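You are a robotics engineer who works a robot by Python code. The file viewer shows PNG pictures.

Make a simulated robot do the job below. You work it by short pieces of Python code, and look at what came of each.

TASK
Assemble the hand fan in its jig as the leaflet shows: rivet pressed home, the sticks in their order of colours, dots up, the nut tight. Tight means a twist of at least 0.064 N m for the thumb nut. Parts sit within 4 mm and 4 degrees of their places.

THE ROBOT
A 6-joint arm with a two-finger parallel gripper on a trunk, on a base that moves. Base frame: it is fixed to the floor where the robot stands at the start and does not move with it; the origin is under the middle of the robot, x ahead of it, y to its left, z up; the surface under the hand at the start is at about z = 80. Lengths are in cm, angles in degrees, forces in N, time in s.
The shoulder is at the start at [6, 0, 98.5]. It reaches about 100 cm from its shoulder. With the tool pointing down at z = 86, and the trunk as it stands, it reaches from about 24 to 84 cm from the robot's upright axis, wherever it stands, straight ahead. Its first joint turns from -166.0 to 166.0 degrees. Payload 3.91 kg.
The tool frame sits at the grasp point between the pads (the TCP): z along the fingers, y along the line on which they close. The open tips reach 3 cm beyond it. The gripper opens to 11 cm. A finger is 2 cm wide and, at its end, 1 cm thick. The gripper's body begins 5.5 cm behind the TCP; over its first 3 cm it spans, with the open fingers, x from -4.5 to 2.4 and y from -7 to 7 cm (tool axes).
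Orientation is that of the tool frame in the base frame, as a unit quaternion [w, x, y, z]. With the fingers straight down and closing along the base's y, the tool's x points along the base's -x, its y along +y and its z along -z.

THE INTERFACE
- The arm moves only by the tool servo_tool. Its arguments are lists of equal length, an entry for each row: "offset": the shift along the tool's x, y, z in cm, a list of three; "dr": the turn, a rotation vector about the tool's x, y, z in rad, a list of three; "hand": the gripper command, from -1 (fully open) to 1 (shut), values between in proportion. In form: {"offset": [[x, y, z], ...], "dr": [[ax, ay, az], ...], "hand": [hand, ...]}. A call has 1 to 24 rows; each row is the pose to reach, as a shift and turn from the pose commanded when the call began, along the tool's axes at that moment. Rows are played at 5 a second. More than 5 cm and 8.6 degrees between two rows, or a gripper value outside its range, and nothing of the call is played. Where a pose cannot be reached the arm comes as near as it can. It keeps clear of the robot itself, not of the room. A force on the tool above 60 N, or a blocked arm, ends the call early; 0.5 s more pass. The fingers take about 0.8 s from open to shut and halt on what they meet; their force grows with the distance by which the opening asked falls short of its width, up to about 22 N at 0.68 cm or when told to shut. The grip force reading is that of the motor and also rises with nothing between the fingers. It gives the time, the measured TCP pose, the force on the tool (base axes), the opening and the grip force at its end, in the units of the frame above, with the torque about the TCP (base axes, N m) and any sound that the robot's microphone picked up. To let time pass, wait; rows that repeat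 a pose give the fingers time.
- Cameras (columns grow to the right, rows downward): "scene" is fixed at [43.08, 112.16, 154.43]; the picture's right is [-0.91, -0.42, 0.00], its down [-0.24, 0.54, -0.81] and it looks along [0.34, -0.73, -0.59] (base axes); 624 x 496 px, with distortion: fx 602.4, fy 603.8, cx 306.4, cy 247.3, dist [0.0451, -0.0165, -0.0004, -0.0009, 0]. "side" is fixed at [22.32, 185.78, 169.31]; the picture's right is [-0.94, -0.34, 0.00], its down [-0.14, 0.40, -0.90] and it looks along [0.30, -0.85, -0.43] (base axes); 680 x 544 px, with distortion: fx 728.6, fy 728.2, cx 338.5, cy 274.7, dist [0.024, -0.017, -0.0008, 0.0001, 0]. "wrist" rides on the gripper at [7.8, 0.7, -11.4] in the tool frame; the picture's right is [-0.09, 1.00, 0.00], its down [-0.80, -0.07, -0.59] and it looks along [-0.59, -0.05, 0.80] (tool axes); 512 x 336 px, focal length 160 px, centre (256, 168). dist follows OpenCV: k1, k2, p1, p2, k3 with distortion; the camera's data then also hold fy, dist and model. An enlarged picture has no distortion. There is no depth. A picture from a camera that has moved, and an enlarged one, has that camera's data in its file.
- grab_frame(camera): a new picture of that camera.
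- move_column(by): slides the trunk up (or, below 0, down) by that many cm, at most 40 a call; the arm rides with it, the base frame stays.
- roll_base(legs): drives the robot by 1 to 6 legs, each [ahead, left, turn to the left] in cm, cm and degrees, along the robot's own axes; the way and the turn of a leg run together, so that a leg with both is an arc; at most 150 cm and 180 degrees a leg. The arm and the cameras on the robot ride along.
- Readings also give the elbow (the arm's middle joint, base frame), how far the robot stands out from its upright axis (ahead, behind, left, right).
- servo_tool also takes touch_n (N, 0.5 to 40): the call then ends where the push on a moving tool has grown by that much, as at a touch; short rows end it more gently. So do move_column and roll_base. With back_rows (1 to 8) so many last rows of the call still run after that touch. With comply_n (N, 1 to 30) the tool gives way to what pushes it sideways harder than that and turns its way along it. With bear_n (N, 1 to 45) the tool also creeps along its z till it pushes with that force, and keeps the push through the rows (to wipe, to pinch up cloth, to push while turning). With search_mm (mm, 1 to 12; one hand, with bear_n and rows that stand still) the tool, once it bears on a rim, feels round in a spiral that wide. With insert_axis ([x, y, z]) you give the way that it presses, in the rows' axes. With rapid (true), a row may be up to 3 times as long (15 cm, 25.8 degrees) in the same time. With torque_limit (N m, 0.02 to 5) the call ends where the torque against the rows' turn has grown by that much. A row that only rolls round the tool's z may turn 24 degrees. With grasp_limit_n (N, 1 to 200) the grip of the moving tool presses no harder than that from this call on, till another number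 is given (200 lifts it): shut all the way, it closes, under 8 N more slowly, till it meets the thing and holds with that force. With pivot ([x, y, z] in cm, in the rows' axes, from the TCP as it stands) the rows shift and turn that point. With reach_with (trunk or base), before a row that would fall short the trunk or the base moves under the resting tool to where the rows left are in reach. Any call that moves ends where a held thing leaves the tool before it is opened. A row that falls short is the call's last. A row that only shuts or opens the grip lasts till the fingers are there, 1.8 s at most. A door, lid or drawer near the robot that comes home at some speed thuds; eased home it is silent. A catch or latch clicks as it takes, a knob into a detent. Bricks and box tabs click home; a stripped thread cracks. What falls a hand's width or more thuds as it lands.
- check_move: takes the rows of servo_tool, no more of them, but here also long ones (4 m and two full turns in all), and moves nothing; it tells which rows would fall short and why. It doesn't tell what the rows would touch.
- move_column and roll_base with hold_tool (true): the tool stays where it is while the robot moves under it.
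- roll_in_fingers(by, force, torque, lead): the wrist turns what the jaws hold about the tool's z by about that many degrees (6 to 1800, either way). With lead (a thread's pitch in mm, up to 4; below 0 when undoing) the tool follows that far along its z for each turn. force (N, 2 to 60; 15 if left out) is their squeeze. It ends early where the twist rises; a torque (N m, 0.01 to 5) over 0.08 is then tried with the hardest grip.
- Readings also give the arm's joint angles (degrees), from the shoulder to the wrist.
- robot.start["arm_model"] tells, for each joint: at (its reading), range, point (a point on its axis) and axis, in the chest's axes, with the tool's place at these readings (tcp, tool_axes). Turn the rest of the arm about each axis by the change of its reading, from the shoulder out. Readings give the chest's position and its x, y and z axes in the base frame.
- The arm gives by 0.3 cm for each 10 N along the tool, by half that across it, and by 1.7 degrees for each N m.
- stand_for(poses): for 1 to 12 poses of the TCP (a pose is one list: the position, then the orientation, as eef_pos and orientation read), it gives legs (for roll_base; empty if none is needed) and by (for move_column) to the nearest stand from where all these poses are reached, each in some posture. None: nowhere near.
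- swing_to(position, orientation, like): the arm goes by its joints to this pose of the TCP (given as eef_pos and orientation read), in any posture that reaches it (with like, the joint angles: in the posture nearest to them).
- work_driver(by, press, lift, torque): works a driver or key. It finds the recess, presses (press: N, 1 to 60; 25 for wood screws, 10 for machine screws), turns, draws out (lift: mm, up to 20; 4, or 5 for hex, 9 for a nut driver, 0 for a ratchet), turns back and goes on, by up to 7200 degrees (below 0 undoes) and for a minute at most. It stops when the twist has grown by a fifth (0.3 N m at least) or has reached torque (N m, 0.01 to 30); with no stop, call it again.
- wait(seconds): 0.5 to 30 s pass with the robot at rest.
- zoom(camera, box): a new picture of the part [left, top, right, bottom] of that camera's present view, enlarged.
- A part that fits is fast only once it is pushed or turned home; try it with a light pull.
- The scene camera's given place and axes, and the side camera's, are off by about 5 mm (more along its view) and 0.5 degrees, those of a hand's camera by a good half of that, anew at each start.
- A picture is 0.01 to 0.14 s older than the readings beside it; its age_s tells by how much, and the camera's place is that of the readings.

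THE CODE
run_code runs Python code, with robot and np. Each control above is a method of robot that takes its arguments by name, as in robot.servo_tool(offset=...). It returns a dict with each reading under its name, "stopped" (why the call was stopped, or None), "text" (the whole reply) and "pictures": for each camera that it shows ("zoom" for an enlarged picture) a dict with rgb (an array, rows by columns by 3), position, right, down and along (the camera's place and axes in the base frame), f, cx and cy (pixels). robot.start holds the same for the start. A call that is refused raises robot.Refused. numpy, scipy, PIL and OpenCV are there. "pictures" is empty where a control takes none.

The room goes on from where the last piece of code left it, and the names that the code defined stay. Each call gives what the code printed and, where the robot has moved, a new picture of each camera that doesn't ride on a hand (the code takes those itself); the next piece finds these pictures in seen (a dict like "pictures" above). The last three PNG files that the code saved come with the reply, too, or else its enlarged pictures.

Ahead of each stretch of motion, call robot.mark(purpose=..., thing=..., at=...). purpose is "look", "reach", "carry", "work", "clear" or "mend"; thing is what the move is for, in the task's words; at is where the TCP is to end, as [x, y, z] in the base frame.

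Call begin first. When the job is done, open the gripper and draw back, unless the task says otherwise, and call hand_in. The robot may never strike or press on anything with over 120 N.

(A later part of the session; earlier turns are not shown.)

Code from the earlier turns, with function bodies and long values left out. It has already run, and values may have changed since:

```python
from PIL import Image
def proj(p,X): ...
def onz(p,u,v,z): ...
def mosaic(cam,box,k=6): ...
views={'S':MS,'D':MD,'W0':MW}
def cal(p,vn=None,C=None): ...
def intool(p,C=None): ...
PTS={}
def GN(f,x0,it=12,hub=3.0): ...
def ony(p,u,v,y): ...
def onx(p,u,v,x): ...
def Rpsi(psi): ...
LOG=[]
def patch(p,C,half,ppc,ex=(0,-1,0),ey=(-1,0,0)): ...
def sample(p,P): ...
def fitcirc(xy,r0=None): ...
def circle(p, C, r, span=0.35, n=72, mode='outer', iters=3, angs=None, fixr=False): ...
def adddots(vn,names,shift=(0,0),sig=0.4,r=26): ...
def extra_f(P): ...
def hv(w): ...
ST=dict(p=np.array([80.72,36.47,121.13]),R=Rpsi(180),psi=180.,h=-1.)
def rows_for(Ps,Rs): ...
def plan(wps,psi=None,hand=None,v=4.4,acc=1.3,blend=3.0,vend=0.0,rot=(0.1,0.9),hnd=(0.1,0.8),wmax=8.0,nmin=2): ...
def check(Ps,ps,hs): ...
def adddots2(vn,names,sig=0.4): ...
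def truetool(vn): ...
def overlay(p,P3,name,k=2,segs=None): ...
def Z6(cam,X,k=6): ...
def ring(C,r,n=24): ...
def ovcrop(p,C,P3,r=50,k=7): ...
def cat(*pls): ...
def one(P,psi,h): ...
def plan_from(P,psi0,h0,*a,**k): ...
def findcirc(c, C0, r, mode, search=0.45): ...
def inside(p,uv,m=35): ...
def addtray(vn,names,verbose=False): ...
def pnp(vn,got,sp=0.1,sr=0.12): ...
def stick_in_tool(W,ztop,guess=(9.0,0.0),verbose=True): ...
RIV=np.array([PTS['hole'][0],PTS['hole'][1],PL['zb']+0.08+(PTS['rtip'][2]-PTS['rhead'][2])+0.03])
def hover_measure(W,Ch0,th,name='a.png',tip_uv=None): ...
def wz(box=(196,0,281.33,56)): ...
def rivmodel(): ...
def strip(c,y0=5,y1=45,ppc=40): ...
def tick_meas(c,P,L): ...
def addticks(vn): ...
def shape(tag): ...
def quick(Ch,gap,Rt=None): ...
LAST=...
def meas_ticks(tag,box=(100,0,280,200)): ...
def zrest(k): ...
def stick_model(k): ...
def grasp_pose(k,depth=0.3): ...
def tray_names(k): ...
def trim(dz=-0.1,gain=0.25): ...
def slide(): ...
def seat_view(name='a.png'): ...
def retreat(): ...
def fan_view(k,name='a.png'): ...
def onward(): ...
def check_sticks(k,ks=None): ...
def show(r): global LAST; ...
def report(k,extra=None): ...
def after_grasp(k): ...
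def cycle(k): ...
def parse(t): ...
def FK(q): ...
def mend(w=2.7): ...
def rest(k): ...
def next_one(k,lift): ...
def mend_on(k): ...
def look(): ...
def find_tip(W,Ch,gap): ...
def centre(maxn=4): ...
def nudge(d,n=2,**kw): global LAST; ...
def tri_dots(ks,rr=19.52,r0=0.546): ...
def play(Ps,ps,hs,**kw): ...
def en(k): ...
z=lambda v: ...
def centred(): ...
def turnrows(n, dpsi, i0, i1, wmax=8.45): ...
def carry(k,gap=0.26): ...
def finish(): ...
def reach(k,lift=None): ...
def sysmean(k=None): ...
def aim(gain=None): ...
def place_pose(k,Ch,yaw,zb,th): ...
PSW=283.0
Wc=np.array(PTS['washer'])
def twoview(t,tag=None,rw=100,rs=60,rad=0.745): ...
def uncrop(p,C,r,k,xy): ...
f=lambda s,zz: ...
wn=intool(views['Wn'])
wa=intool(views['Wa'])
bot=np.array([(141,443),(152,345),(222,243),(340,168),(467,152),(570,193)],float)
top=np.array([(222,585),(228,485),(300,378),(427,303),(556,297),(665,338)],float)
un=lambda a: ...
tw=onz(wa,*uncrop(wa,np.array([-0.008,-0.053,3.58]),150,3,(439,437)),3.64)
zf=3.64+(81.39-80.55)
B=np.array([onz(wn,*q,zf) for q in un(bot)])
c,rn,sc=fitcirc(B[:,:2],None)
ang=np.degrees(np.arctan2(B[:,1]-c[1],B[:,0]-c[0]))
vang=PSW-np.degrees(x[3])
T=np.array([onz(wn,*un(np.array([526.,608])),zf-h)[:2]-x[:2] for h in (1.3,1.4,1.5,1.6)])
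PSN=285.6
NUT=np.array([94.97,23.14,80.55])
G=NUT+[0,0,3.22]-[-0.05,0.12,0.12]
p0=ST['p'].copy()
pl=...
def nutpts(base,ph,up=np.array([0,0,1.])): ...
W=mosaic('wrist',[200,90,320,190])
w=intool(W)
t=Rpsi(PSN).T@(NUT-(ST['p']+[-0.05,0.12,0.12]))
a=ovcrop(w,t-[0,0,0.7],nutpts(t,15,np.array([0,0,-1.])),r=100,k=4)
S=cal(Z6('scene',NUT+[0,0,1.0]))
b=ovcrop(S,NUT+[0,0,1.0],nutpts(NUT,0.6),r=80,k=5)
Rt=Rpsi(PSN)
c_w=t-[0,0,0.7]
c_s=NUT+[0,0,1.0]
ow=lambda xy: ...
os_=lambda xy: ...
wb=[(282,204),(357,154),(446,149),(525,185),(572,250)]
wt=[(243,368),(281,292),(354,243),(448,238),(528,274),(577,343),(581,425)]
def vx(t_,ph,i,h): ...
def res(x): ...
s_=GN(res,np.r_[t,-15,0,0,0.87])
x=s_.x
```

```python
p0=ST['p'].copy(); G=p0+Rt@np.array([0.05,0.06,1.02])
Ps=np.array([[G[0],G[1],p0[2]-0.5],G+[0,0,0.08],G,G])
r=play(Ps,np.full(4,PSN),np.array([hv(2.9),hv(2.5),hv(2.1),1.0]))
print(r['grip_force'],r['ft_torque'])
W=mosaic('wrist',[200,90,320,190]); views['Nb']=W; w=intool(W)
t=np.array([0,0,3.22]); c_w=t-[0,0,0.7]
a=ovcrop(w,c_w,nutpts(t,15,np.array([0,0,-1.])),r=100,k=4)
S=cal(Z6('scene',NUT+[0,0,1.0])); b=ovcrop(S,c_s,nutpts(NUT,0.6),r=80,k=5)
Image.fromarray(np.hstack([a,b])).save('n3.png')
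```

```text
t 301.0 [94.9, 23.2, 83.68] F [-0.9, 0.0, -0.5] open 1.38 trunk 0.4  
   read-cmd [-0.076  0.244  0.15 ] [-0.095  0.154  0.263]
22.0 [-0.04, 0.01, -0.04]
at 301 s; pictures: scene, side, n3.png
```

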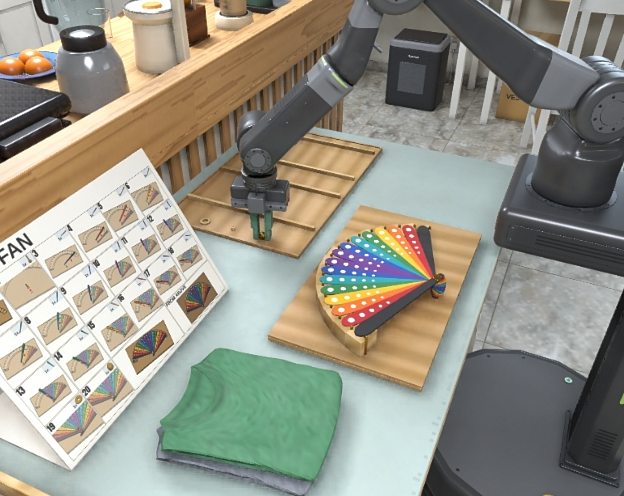

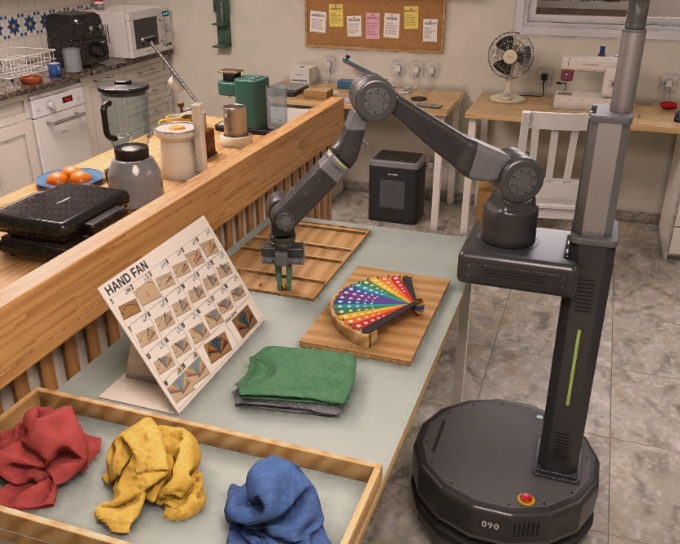

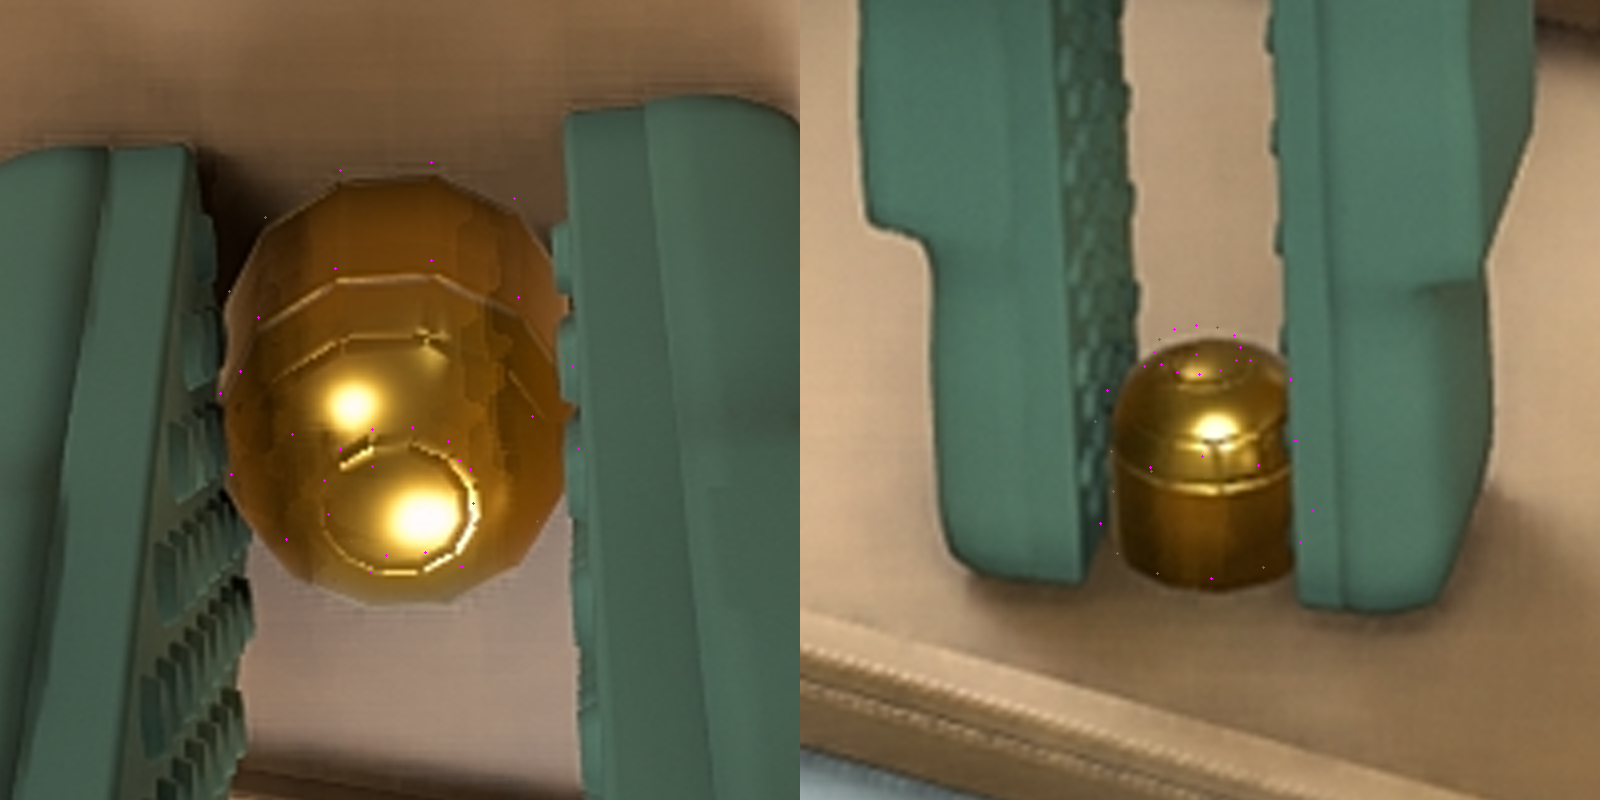

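```python
ow=lambda xy:uncrop(w,c_w,100,4,xy); os_=lambda xy:uncrop(S,c_s,80,5,xy)
wb=[(265,229),(342,180),(435,175),(517,213)]; wt=[(259,332),(337,282),(434,277),(520,315)]
def res(x):
    t_=x[:3]; ph=x[3]; off=x[4:6]; p=NUT-Rt@t_
    r=[(proj(w,vx(t_,ph,i-1,0))-ow(q))/0.7 for i,q in enumerate(wb)]+[(proj(w,vx(t_,ph,i-1,x[6]))-ow(q))/0.7 for i,q in enumerate(wt)]
    a=np.radians(120.6); v=NUT+0.74*np.array([np.cos(a),np.sin(a),0])
    r+=[(proj(S,v)+off-os_((426,591)))/0.7,(proj(S,v+[0,0,x[6]])+off-os_((422,493)))/0.7,(proj(S,p+Rt@np.array([-1.0,0,3.0]))+off-os_(((282+502)/2,(585+605)/2)))/1.0,[(x[6]-0.87)/0.03]]
    return np.concatenate([np.atleast_1d(a) for a in r])
s_=GN(res,np.r_[t,-15,0,0,0.87]); x=s_.x; print(x,np.sqrt(np.diag(np.linalg.inv(s_.jac.T@s_.jac))),s_.fun.round(1))
CN=x[:3].copy()
for t in LOG[-12:]:
    print([l for l in t.split('\n') if l.startswith(('force','ft_t'))])
```

```text
[ -0.023  -0.004   3.144 -14.      3.244   3.023   0.881] [0.018 0.008 0.035 0.619 0.446 0.526 0.014] [ 0.4 -0.2 -0.1  0.7 -0.4  0.4 -0.2 -0.  -0.1 -0.6  0.2  0.1  0.  -0.2  0.2 -0.3  0.3  0.7 -0.2 -0.8 -0.1  0.1  0.4]
['force: [0.5, -0.2, 0.5]', 'ft_torque: [-0.01, 0.01, -0.01]']
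['force: [0.0, -0.2, -0.1]', 'ft_torque: [-0.02, 0.02, 0.05]']
['force: [0.6, -0.2, 0.0]', 'ft_torque: [-0.01, -0.03, -0.01]']
['force: [0.3, 0.8, -0.1]', 'ft_torque: [-0.02, 0.01, -0.01]']
['force: [0.1, 0.8, 0.1]', 'ft_torque: [0.0, -0.01, 0.03]']
['force: [0.5, 0.5, -0.7]', 'ft_torque: [-0.01, 0.0, 0.01]']
['force: [0.7, -0.1, -0.6]', 'ft_torque: [-0.01, -0.01, 0.01]']
['force: [-0.2, 0.8, -0.6]', 'ft_torque: [-0.01, -0.01, 0.0]']
['force: [0.3, 0.0, 0.1]', 'ft_torque: [-0.03, -0.01, 0.01]']
['force: [1.8, 0.8, 11.6]', 'ft_torque: [-0.07, 0.16, -0.01]']
['force: [-0.6, -0.6, 0.5]', 'ft_torque: [-0.02, 0.0, -0.04]']
['force: [-0.9, 0.0, -0.5]', 'ft_torque: [-0.04, 0.01, -0.04]']
at 301 s; pictures: none, as the robot has not moved
```

```python
hp=np.array([57.265,26.13,RIV[2]+0.3+CN[2]-0.1])
robot.mark(purpose='carry',thing='thumb nut',at=[float(hp[0]),float(hp[1]),float(hp[2]-0.6)])
p0=ST['p'].copy()
pl=plan([[p0[0],p0[1],90.9],[hp[0],hp[1],91.3],hp+[0,0,0.25]],hand=1.0,blend=[(5,6),(6,1.0)],acc=1.1,v=4.7,vend=0.1)
pl=cat(pl,one(hp,PSN,1)); print(len(pl[0])); r=play(*pl)
def nutview(name):
    W=mosaic('wrist',[215,100,300,166]); w=intool(W); S=cal(Z6('scene',RIV+[0,0,0.3])); D=cal(Z6('side',RIV+[0,0,0.3]))
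    a=ovcrop(w,CN,nutpts(CN,15,np.array([0,0,-1.])),r=120,k=3); b=ovcrop(S,RIV,[RIV],r=60,k=6); c=ovcrop(D,RIV,[RIV],r=45,k=8)
    Image.fromarray(np.hstack([a,b,c])).save(name); return W,S,D
W,S,D=nutview('n4.png')
```

```text
16
t 305.1 [57.25, 26.4, 89.37] F [0.6, -0.1, -0.3] open 1.38 trunk 0.4  
   read-cmd [-0.015  0.27   0.055] [-0.073 -0.006  0.331]
at 305 s; pictures: scene, side
```

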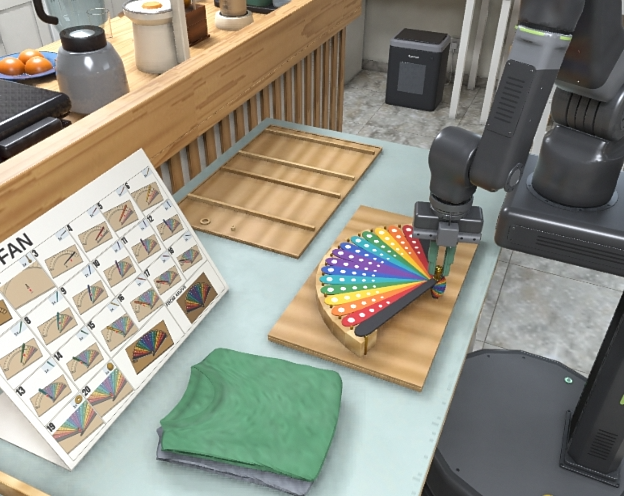

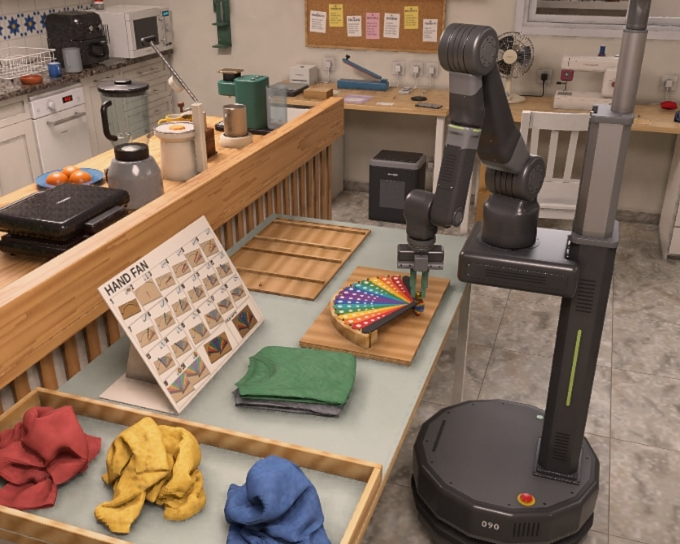

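```python
def nutshow(W,S,D,name):
    a=ovcrop(intool(W),CN,nutpts(CN,15,np.array([0,0,-1.])),r=120,k=4); b=ovcrop(S,RIV,[RIV],r=60,k=8); c=ovcrop(D,RIV,[RIV],r=50,k=8)
    Image.fromarray(np.hstack([a,b])).save(name+'a.png'); Image.fromarray(c).save(name+'b.png')
def nutview(name):
    W=mosaic('wrist',[215,100,300,166]); S=cal(Z6('scene',RIV+[0,0,0.3])); D=cal(Z6('side',RIV+[0,0,0.3])); nutshow(W,S,D,name); return W,S,D
nutshow(W,S,D,'n4')
```

```text
at 305 s; pictures: n4a.png, n4b.png
```

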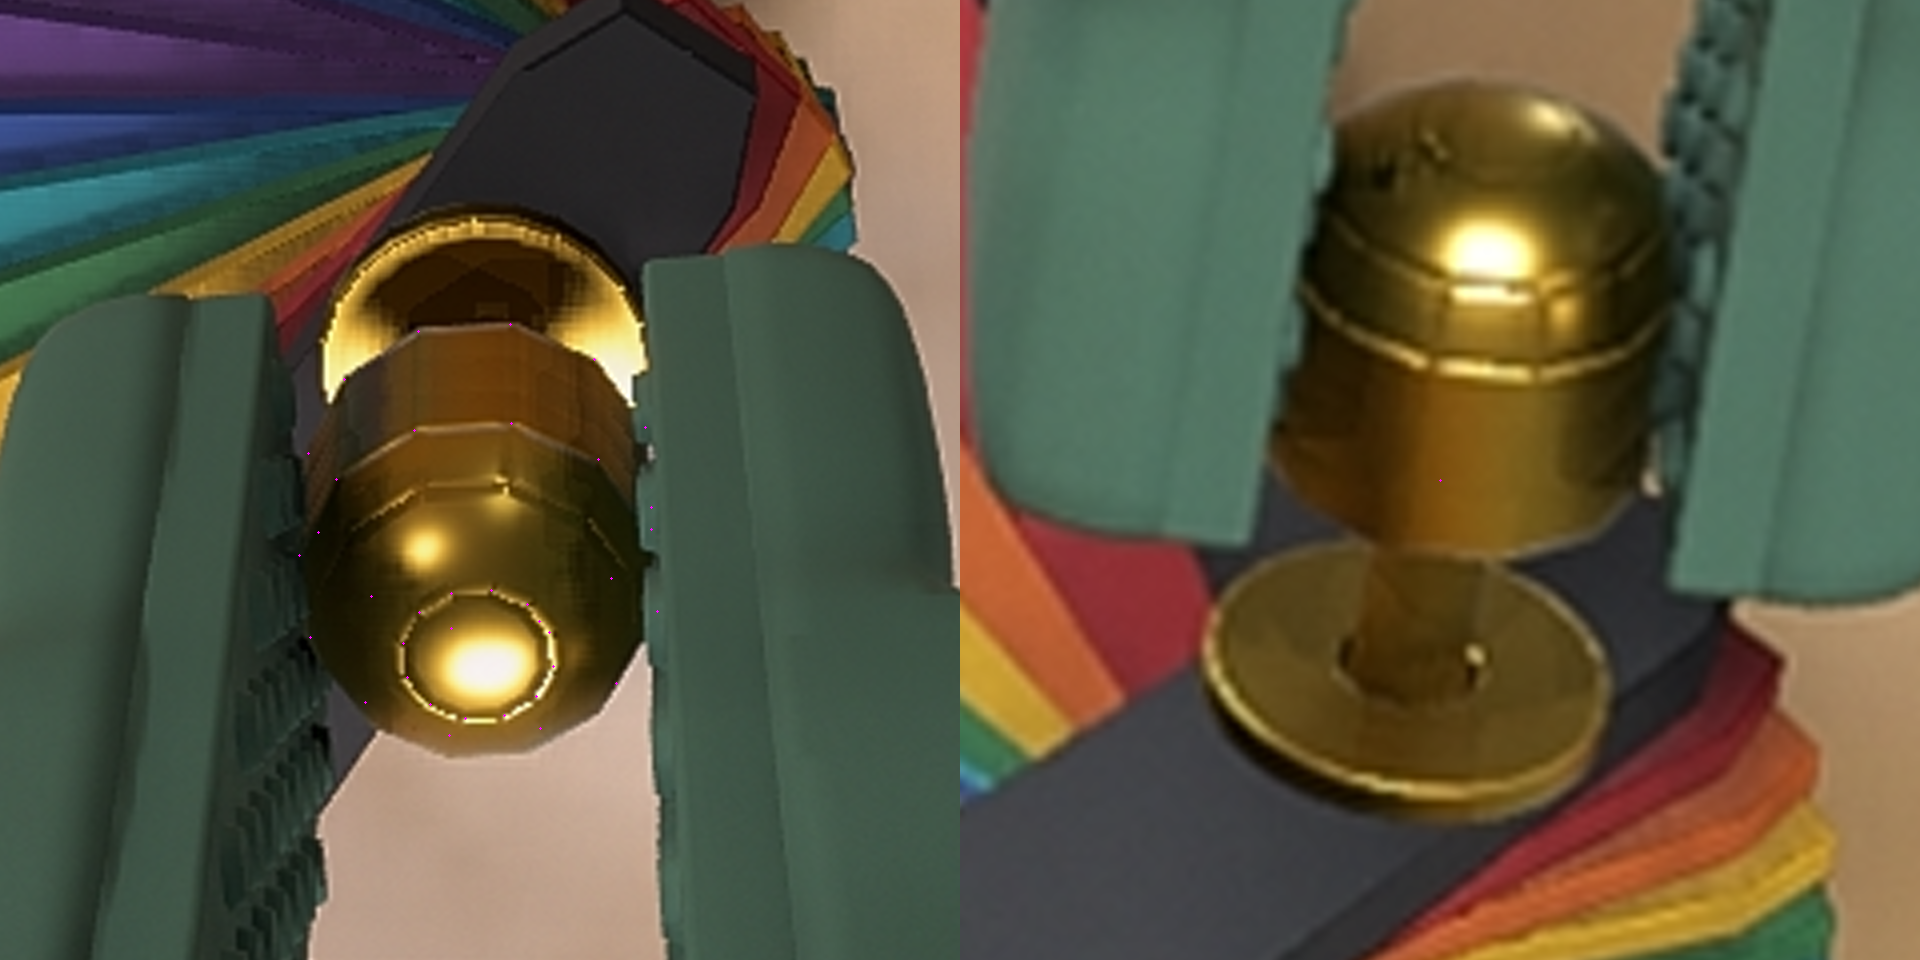

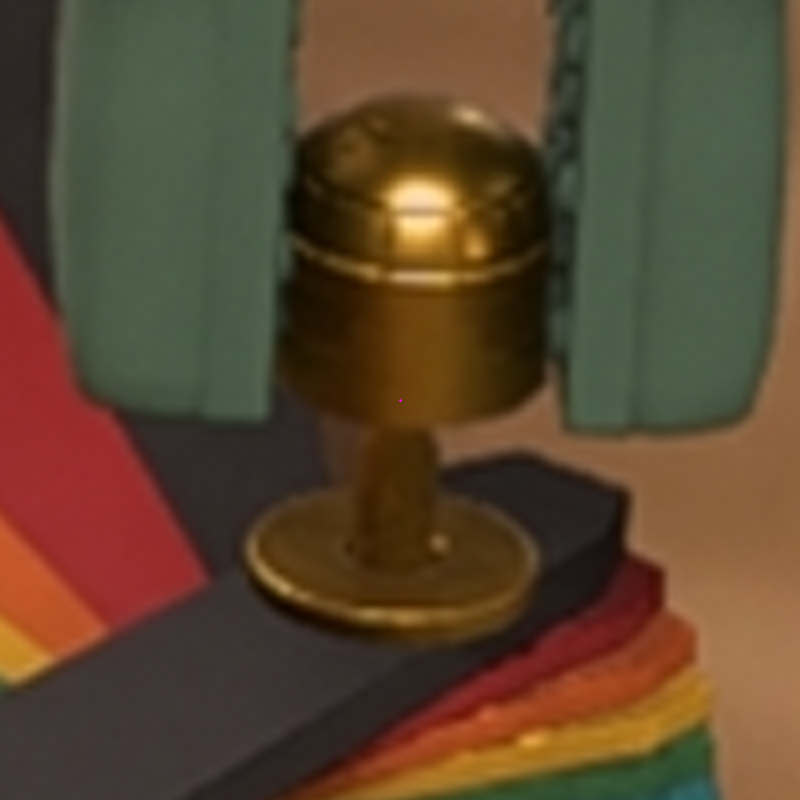

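```python
w=intool(W)
ow=lambda xy:uncrop(w,CN,120,4,xy); os_=lambda xy:uncrop(S,RIV,60,8,xy); od=lambda xy:uncrop(D,RIV,50,8,xy)
rim=[(474,218),(323,362),(352,275),(400,236),(560,232),(610,270),(640,320)]
def wv(p,az,h): a=np.radians(az); return p+Rt@CN+[0.74*np.cos(a),0.74*np.sin(a),h]
def res(x):
    p=x[:3]; wc=x[3:6]; off=x[6:8]; of2=x[8:10]; t_=Rt.T@(wc-p)
    r=[[(np.linalg.norm((onz(w,*ow(q),t_[2])-t_)[:2])-0.735)/0.015] for q in rim]
    r+=[(proj(S,wc)+off-os_((447,667)))/0.5,[(proj(S,RIV-[0,0,0.58])[0]+off[0]-os_((455,600))[0])/0.5],(proj(S,wv(p,89.6,0.87))+off-os_((477,370)))/0.6,(proj(S,wv(p,119.6,0.87))+off-os_((575,373)))/0.6]
    r+=[(proj(D,wc)+of2-od((393,555)))/0.5,[(proj(D,RIV-[0,0,0.5])[0]+of2[0]-od((397,490))[0])/0.5],(proj(D,wv(p,89.6,0.87))+of2-od((393,276)))/0.7,(proj(D,wv(p,119.6,0.87))+of2-od((463,276)))/0.7]
    r+=[off/1.5,of2/1.5,(wc[:2]-RIV[:2])/0.03,[(wc[2]-85.08)/0.1]]
    return np.concatenate([np.atleast_1d(a) for a in r])
s_=GN(res,np.r_[ST['p'],RIV[0],RIV[1],85.08,0,0,0,0]); x=s_.x; print(x,np.sqrt(np.diag(np.linalg.inv(s_.jac.T@s_.jac)))[:6],s_.fun.round(1))
print('tool-cmd',x[:3]-ST['p'],'nut base - tip',x[:3]+Rt@CN-RIV)
```

```text
[57.198 26.151 89.322 57.189 26.207 85.072 -0.464  0.156  0.315  0.126] [0.014 0.03  0.044 0.014 0.029 0.045] [-0.6 -1.5 -0.4 -0.2  0.6  0.5  0.6  1.4  0.4  0.3 -1.7 -1.1 -0.2  0.7  1.7 -0.   0.3 -1.8 -0.3 -1.   0.2 -0.3  0.1  0.2  0.1 -0.9 -0.2 -0.1]
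tool-cmd [-0.067  0.021  0.007] nut base - tip [-0.021 -0.038  0.207]
at 305 s; pictures: none, as the robot has not moved
```

```python
p0=ST['p'].copy(); zs=[0.15,0.3,0.42,0.52,0.62,0.72,0.82,0.92,1.02,1.1]
Ps=np.array([p0+[0.02,0.03,-z_] for z_ in zs])
r=play(Ps,np.full(len(zs),PSN),np.full(len(zs),1.0),touch_n=2.5); print(r['text']); print(ST['p'],p0)
W,S,D=nutview('n5')
```

```text
t 307.1 [57.23, 26.2, 88.93] F [0.0, -0.8, 1.2] open 1.38 trunk 0.5 ['heard: pop'] stopped in row 7: the force on the tool changed by as much as was asked; the commanded pose now lies on the row's line, as far along as the tool got
time_s: 307.1
eef_pos: [57.23, 26.2, 88.93]
orientation: [-0.002, 0.799, -0.601, 0.002]
force: [0.0, -0.8, 1.2]
ft_torque: [0.02, -0.01, 0.03]
opening: 1.38
grip_force: 22.1
joint angles: [-67.5, 45.9, 0.0, 120.7, -1.1, 13.1, -37.5]
elbow: [50.0, 25.5, 145.15]
joints allow a turn about the tool's z of: [210.0, -130.0]
trunk travel left (down, up): [-53.5, 0.5]
robot x, y, heading: [33.52, 0.11, -0.0]
stands out: [30.0, 28.0, 34.1, 28.0]
chest position: [33.3, 0.2, 112.03]
chest axes: [[1.0, 0.0001, -0.0001], [-0.0001, 1.0, -0.0013], [0.0001, 0.0013, 1.0]]
heard: pop
stopped in row 7: the force on the tool changed by as much as was asked; the commanded pose now lies on the row's line, as far along as the tool got
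[57.285 26.16  88.86 ] [57.265 26.13  89.315]
at 307 s; pictures: scene, side, n5a.png, n5b.png
```

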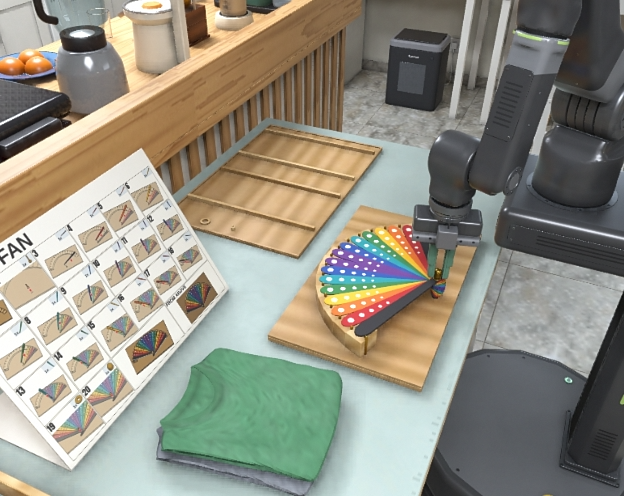

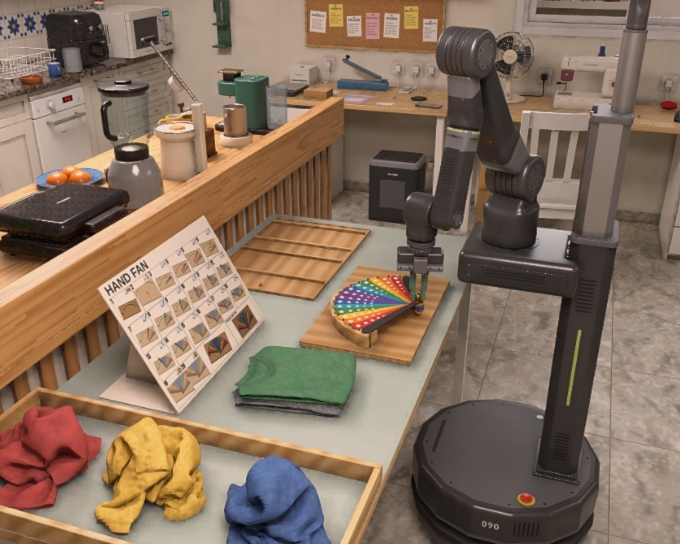

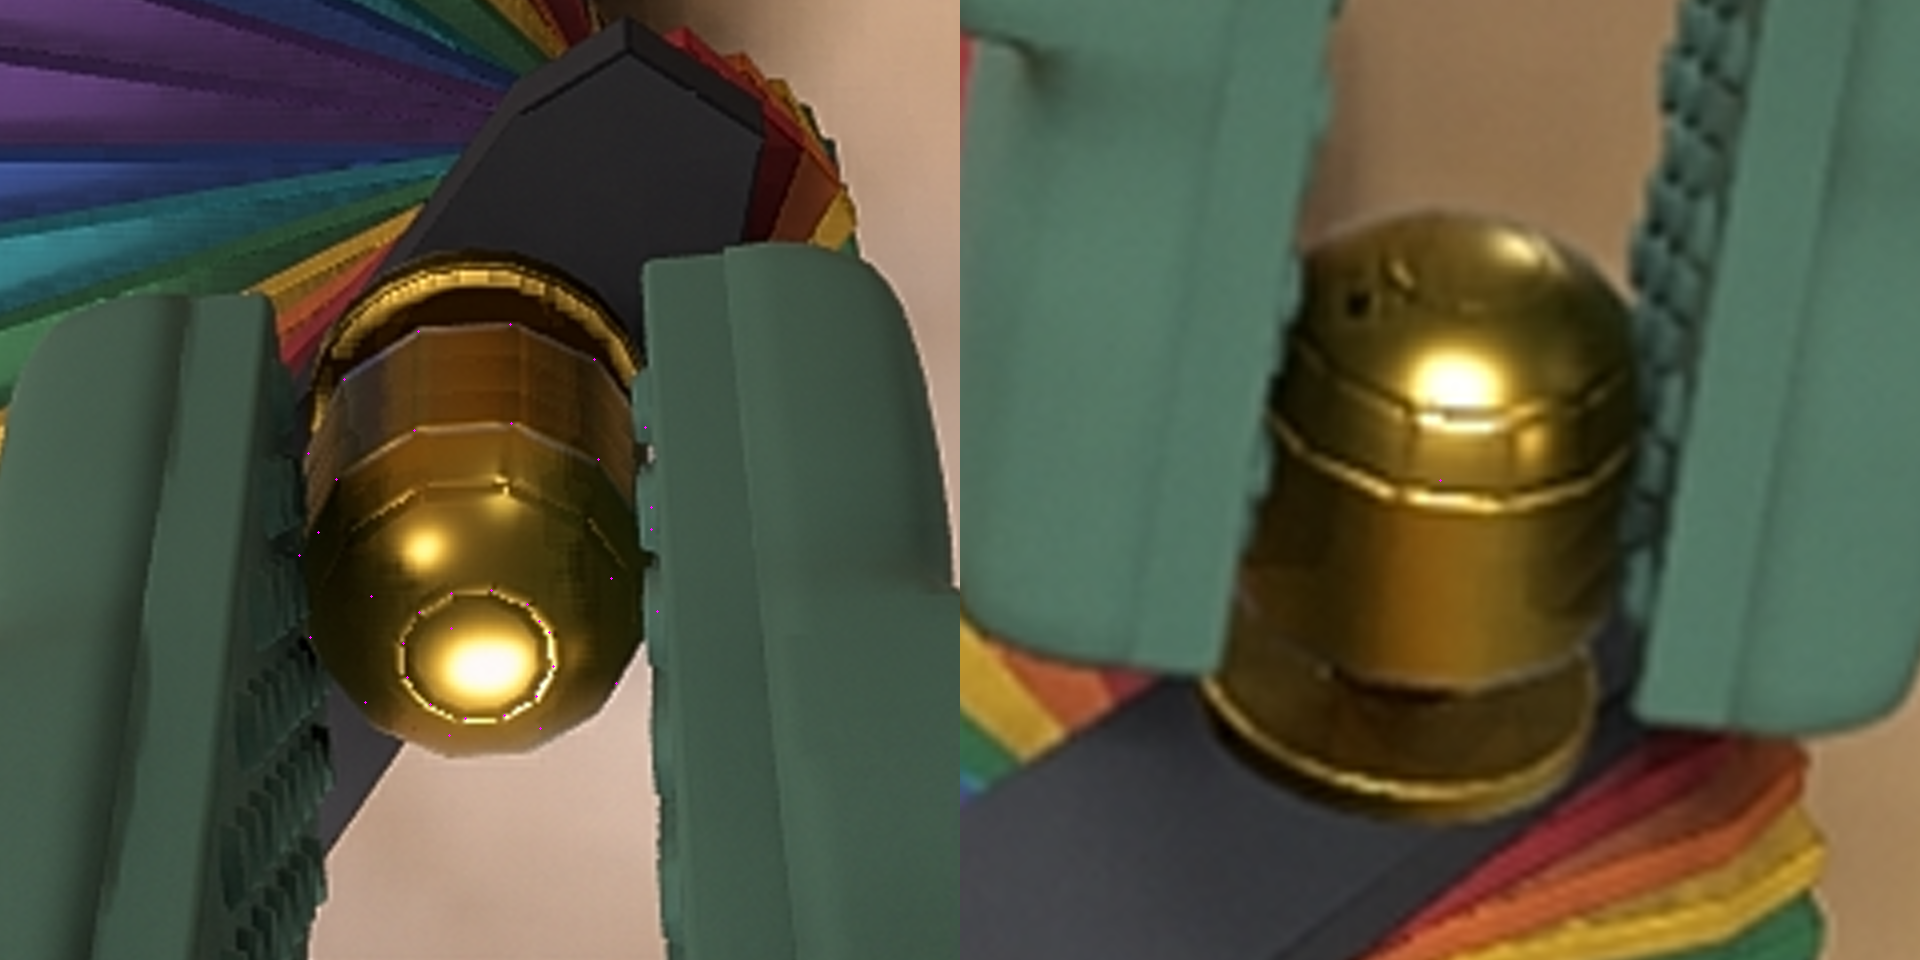

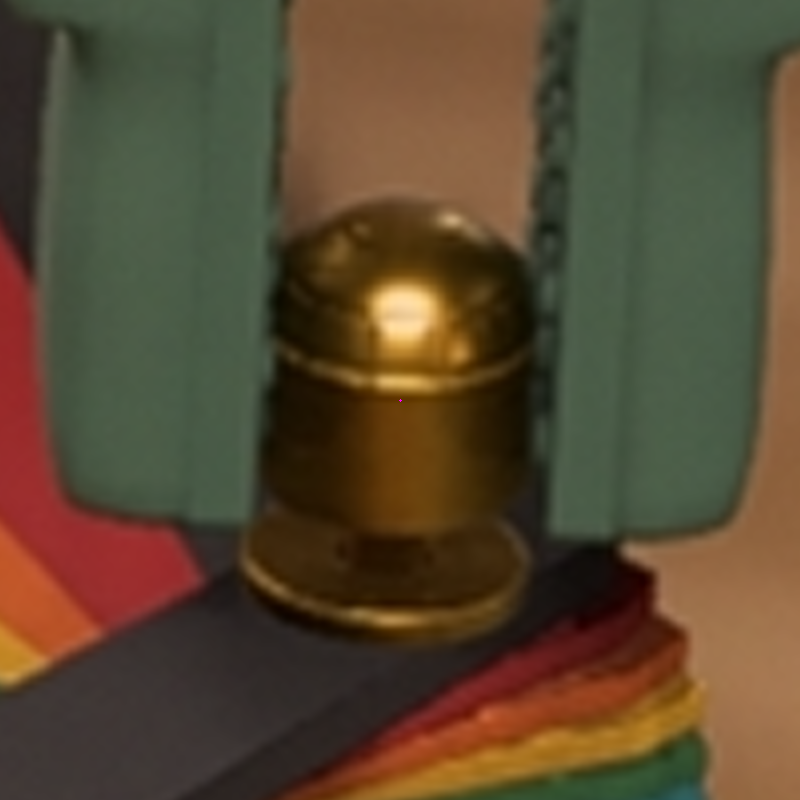

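```python
robot.mark(purpose='work',thing='thumb nut',at=[57.25,26.2,88.3])
def raw(offs,turns,hands,**kw):
    r=robot.servo_tool(offset=[list(map(float,o)) for o in offs],dr=[[0,0,float(np.radians(a))] for a in turns],hand=[float(h) for h in hands],**kw)
    global LAST; LAST=r; LOG.append(r['text']); print('\n'.join(l for l in r['text'].split('\n') if not l.startswith(('elbow','stands','robot x','chest axes','orientation')))); return r
r=raw([[0,0,0]]*4,[0]*4,[1]*4,bear_n=12)
W,S,D=nutview('n6')
```

```text
time_s: 308.0
eef_pos: [57.23, 26.19, 88.88]
force: [0.1, 0.7, 10.3]
mean force: [-0.11, 0.55, 9.52]
ft_torque: [-0.02, 0.01, 0.01]
opening: 1.38
grip_force: 22.3
joint angles: [-67.5, 46.1, 0.0, 120.6, -0.9, 13.1, -37.8]
joints allow a turn about the tool's z of: [210.0, -130.0]
trunk travel left (down, up): [-53.5, 0.5]
chest position: [33.26, 0.17, 112.04]
at 308 s; pictures: scene, side, n6a.png, n6b.png
```

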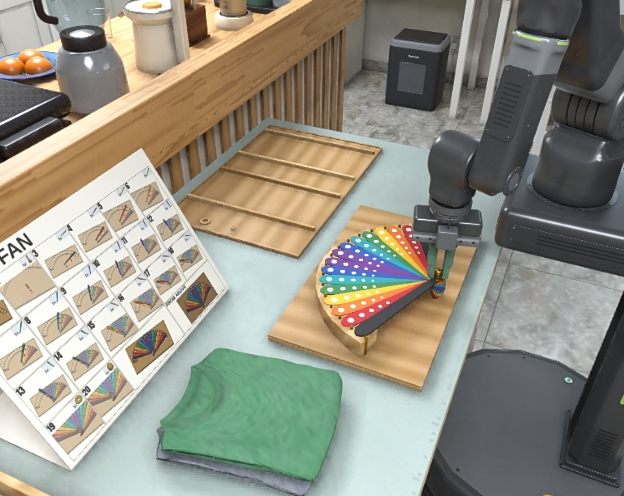

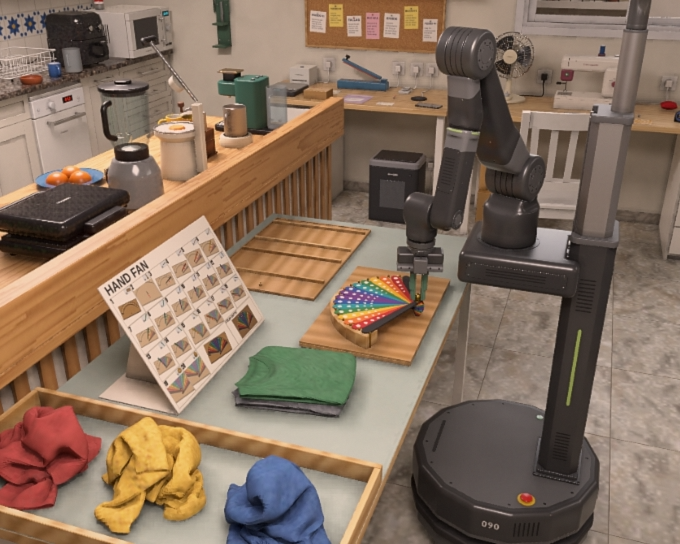

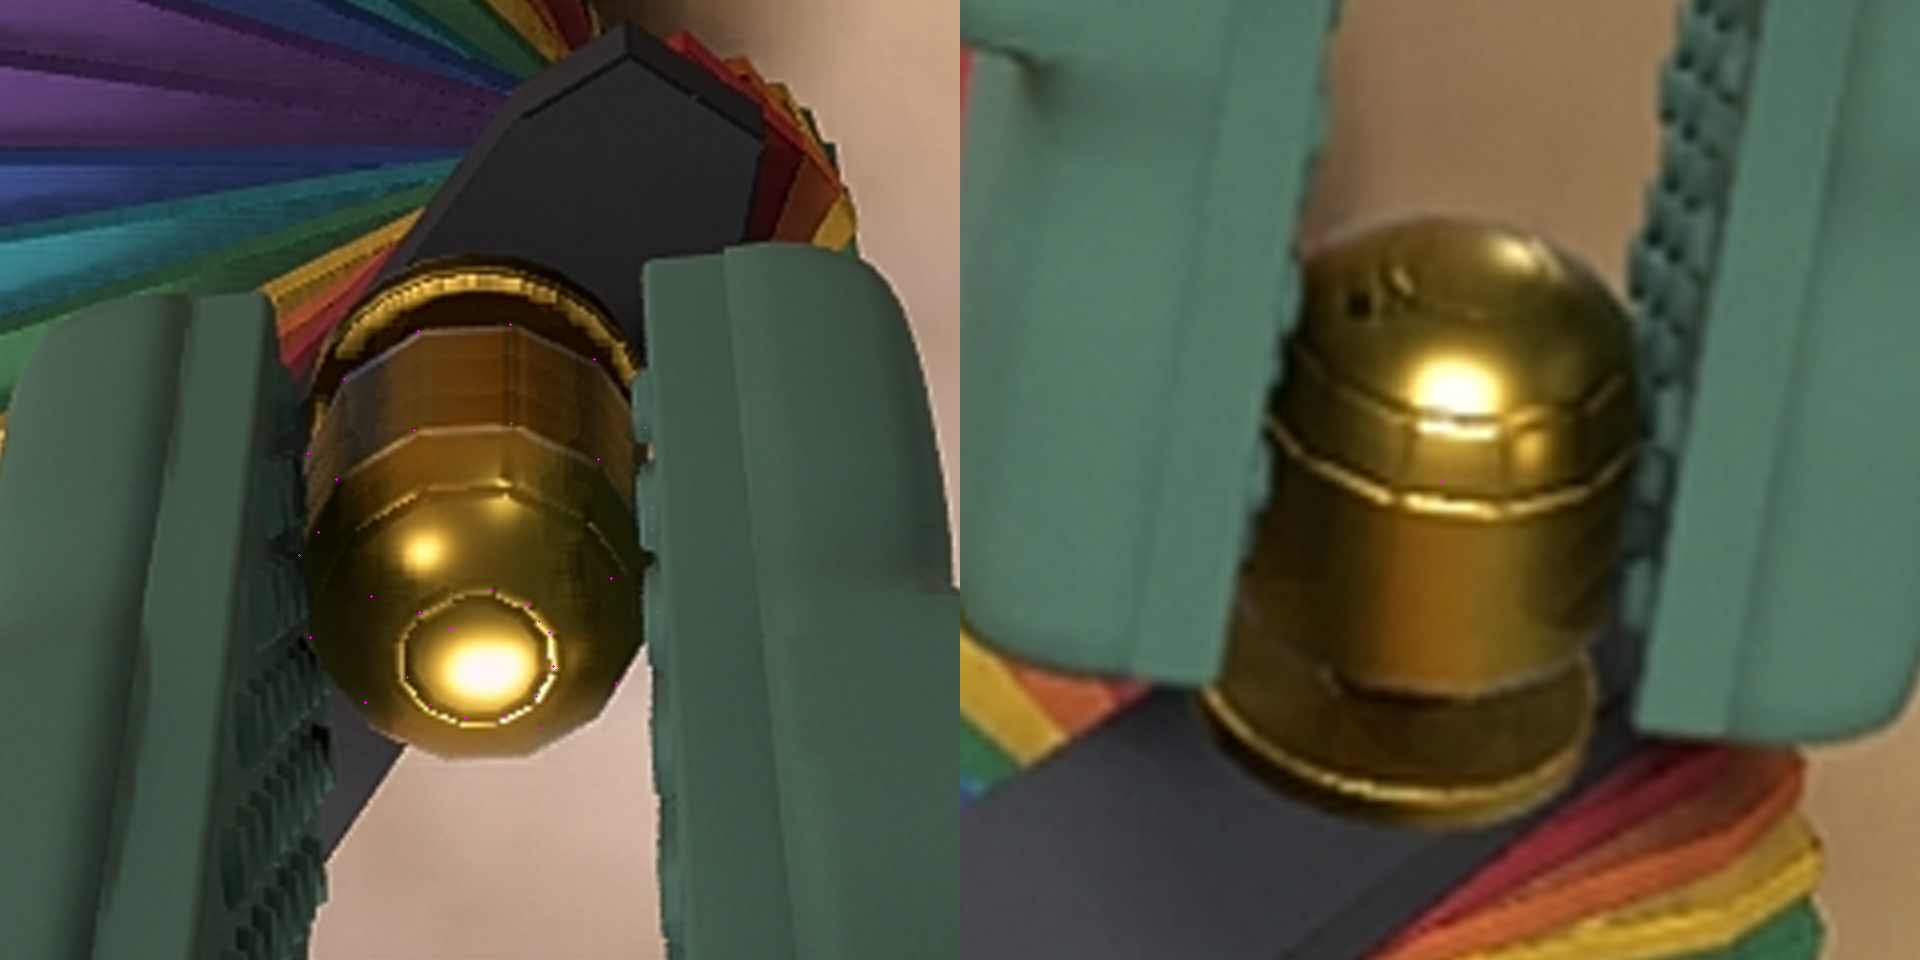

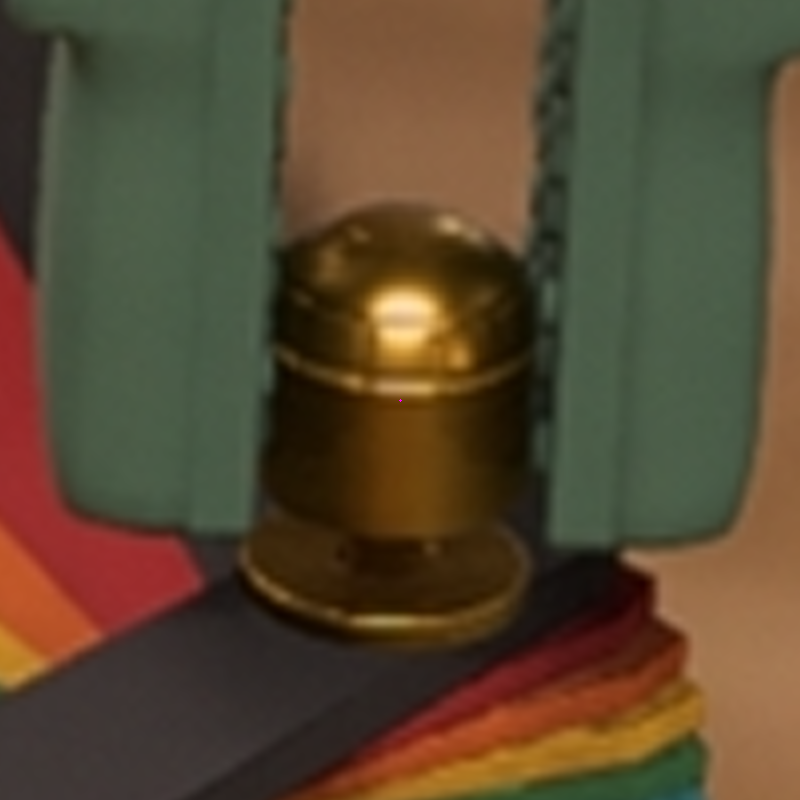

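```python
r=raw([[0,0,0]]*4,[0]*4,[1]*4,bear_n=16)
```

```text
time_s: 309.0
eef_pos: [57.29, 26.27, 88.63]
force: [-0.7, 0.4, 13.1]
mean force: [0.21, 0.02, 13.35]
ft_torque: [0.0, -0.02, -0.01]
opening: 1.37
grip_force: 22.1
joint angles: [-67.5, 46.4, 0.0, 120.6, -1.0, 12.8, -37.6]
joints allow a turn about the tool's z of: [210.0, -130.0]
trunk travel left (down, up): [-53.5, 0.5]
chest position: [33.26, 0.17, 112.04]
at 309 s; pictures: scene, side
```

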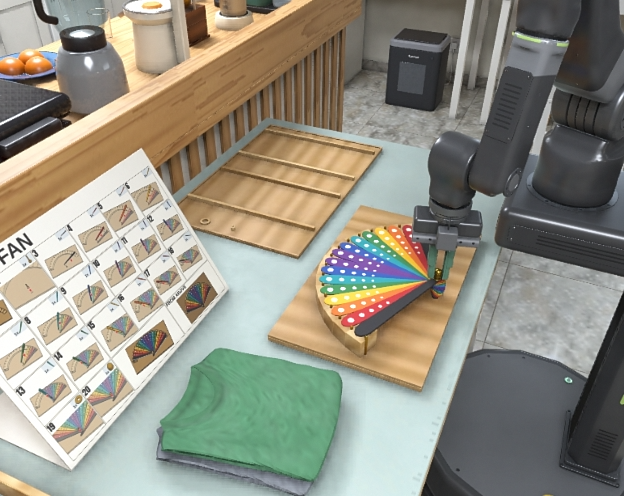

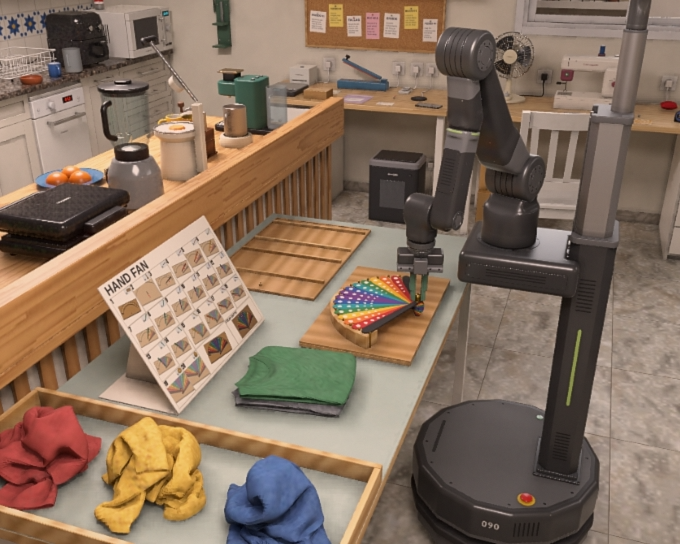

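```python
W,S,D=nutview('n7')
for t in LOG[-3:]:
    q=eval([l for l in t.split('\n') if l.startswith('joint angles')][0].split(':')[1]); print(q,FK(q))
```

```text
[-67.5, 45.9, 0.0, 120.7, -1.1, 13.1, -37.5] (array([ 23.948,  26.12 , -23.073]), array([[ 0.277, -0.961,  0.007],
       [-0.961, -0.277,  0.005],
       [-0.003, -0.008, -1.   ]]))
[-67.5, 46.1, 0.0, 120.6, -0.9, 13.1, -37.8] (array([ 23.932,  26.122, -23.181]), array([[ 0.279, -0.96 ,  0.005],
       [-0.96 , -0.279,  0.003],
       [-0.002, -0.006, -1.   ]]))
[-67.5, 46.4, 0.0, 120.6, -1.0, 12.8, -37.6] (array([ 23.936,  26.116, -23.341]), array([[ 0.277, -0.961,  0.006],
       [-0.961, -0.277,  0.003],
       [-0.001, -0.006, -1.   ]]))
at 309 s; pictures: n7a.png, n7b.png
```

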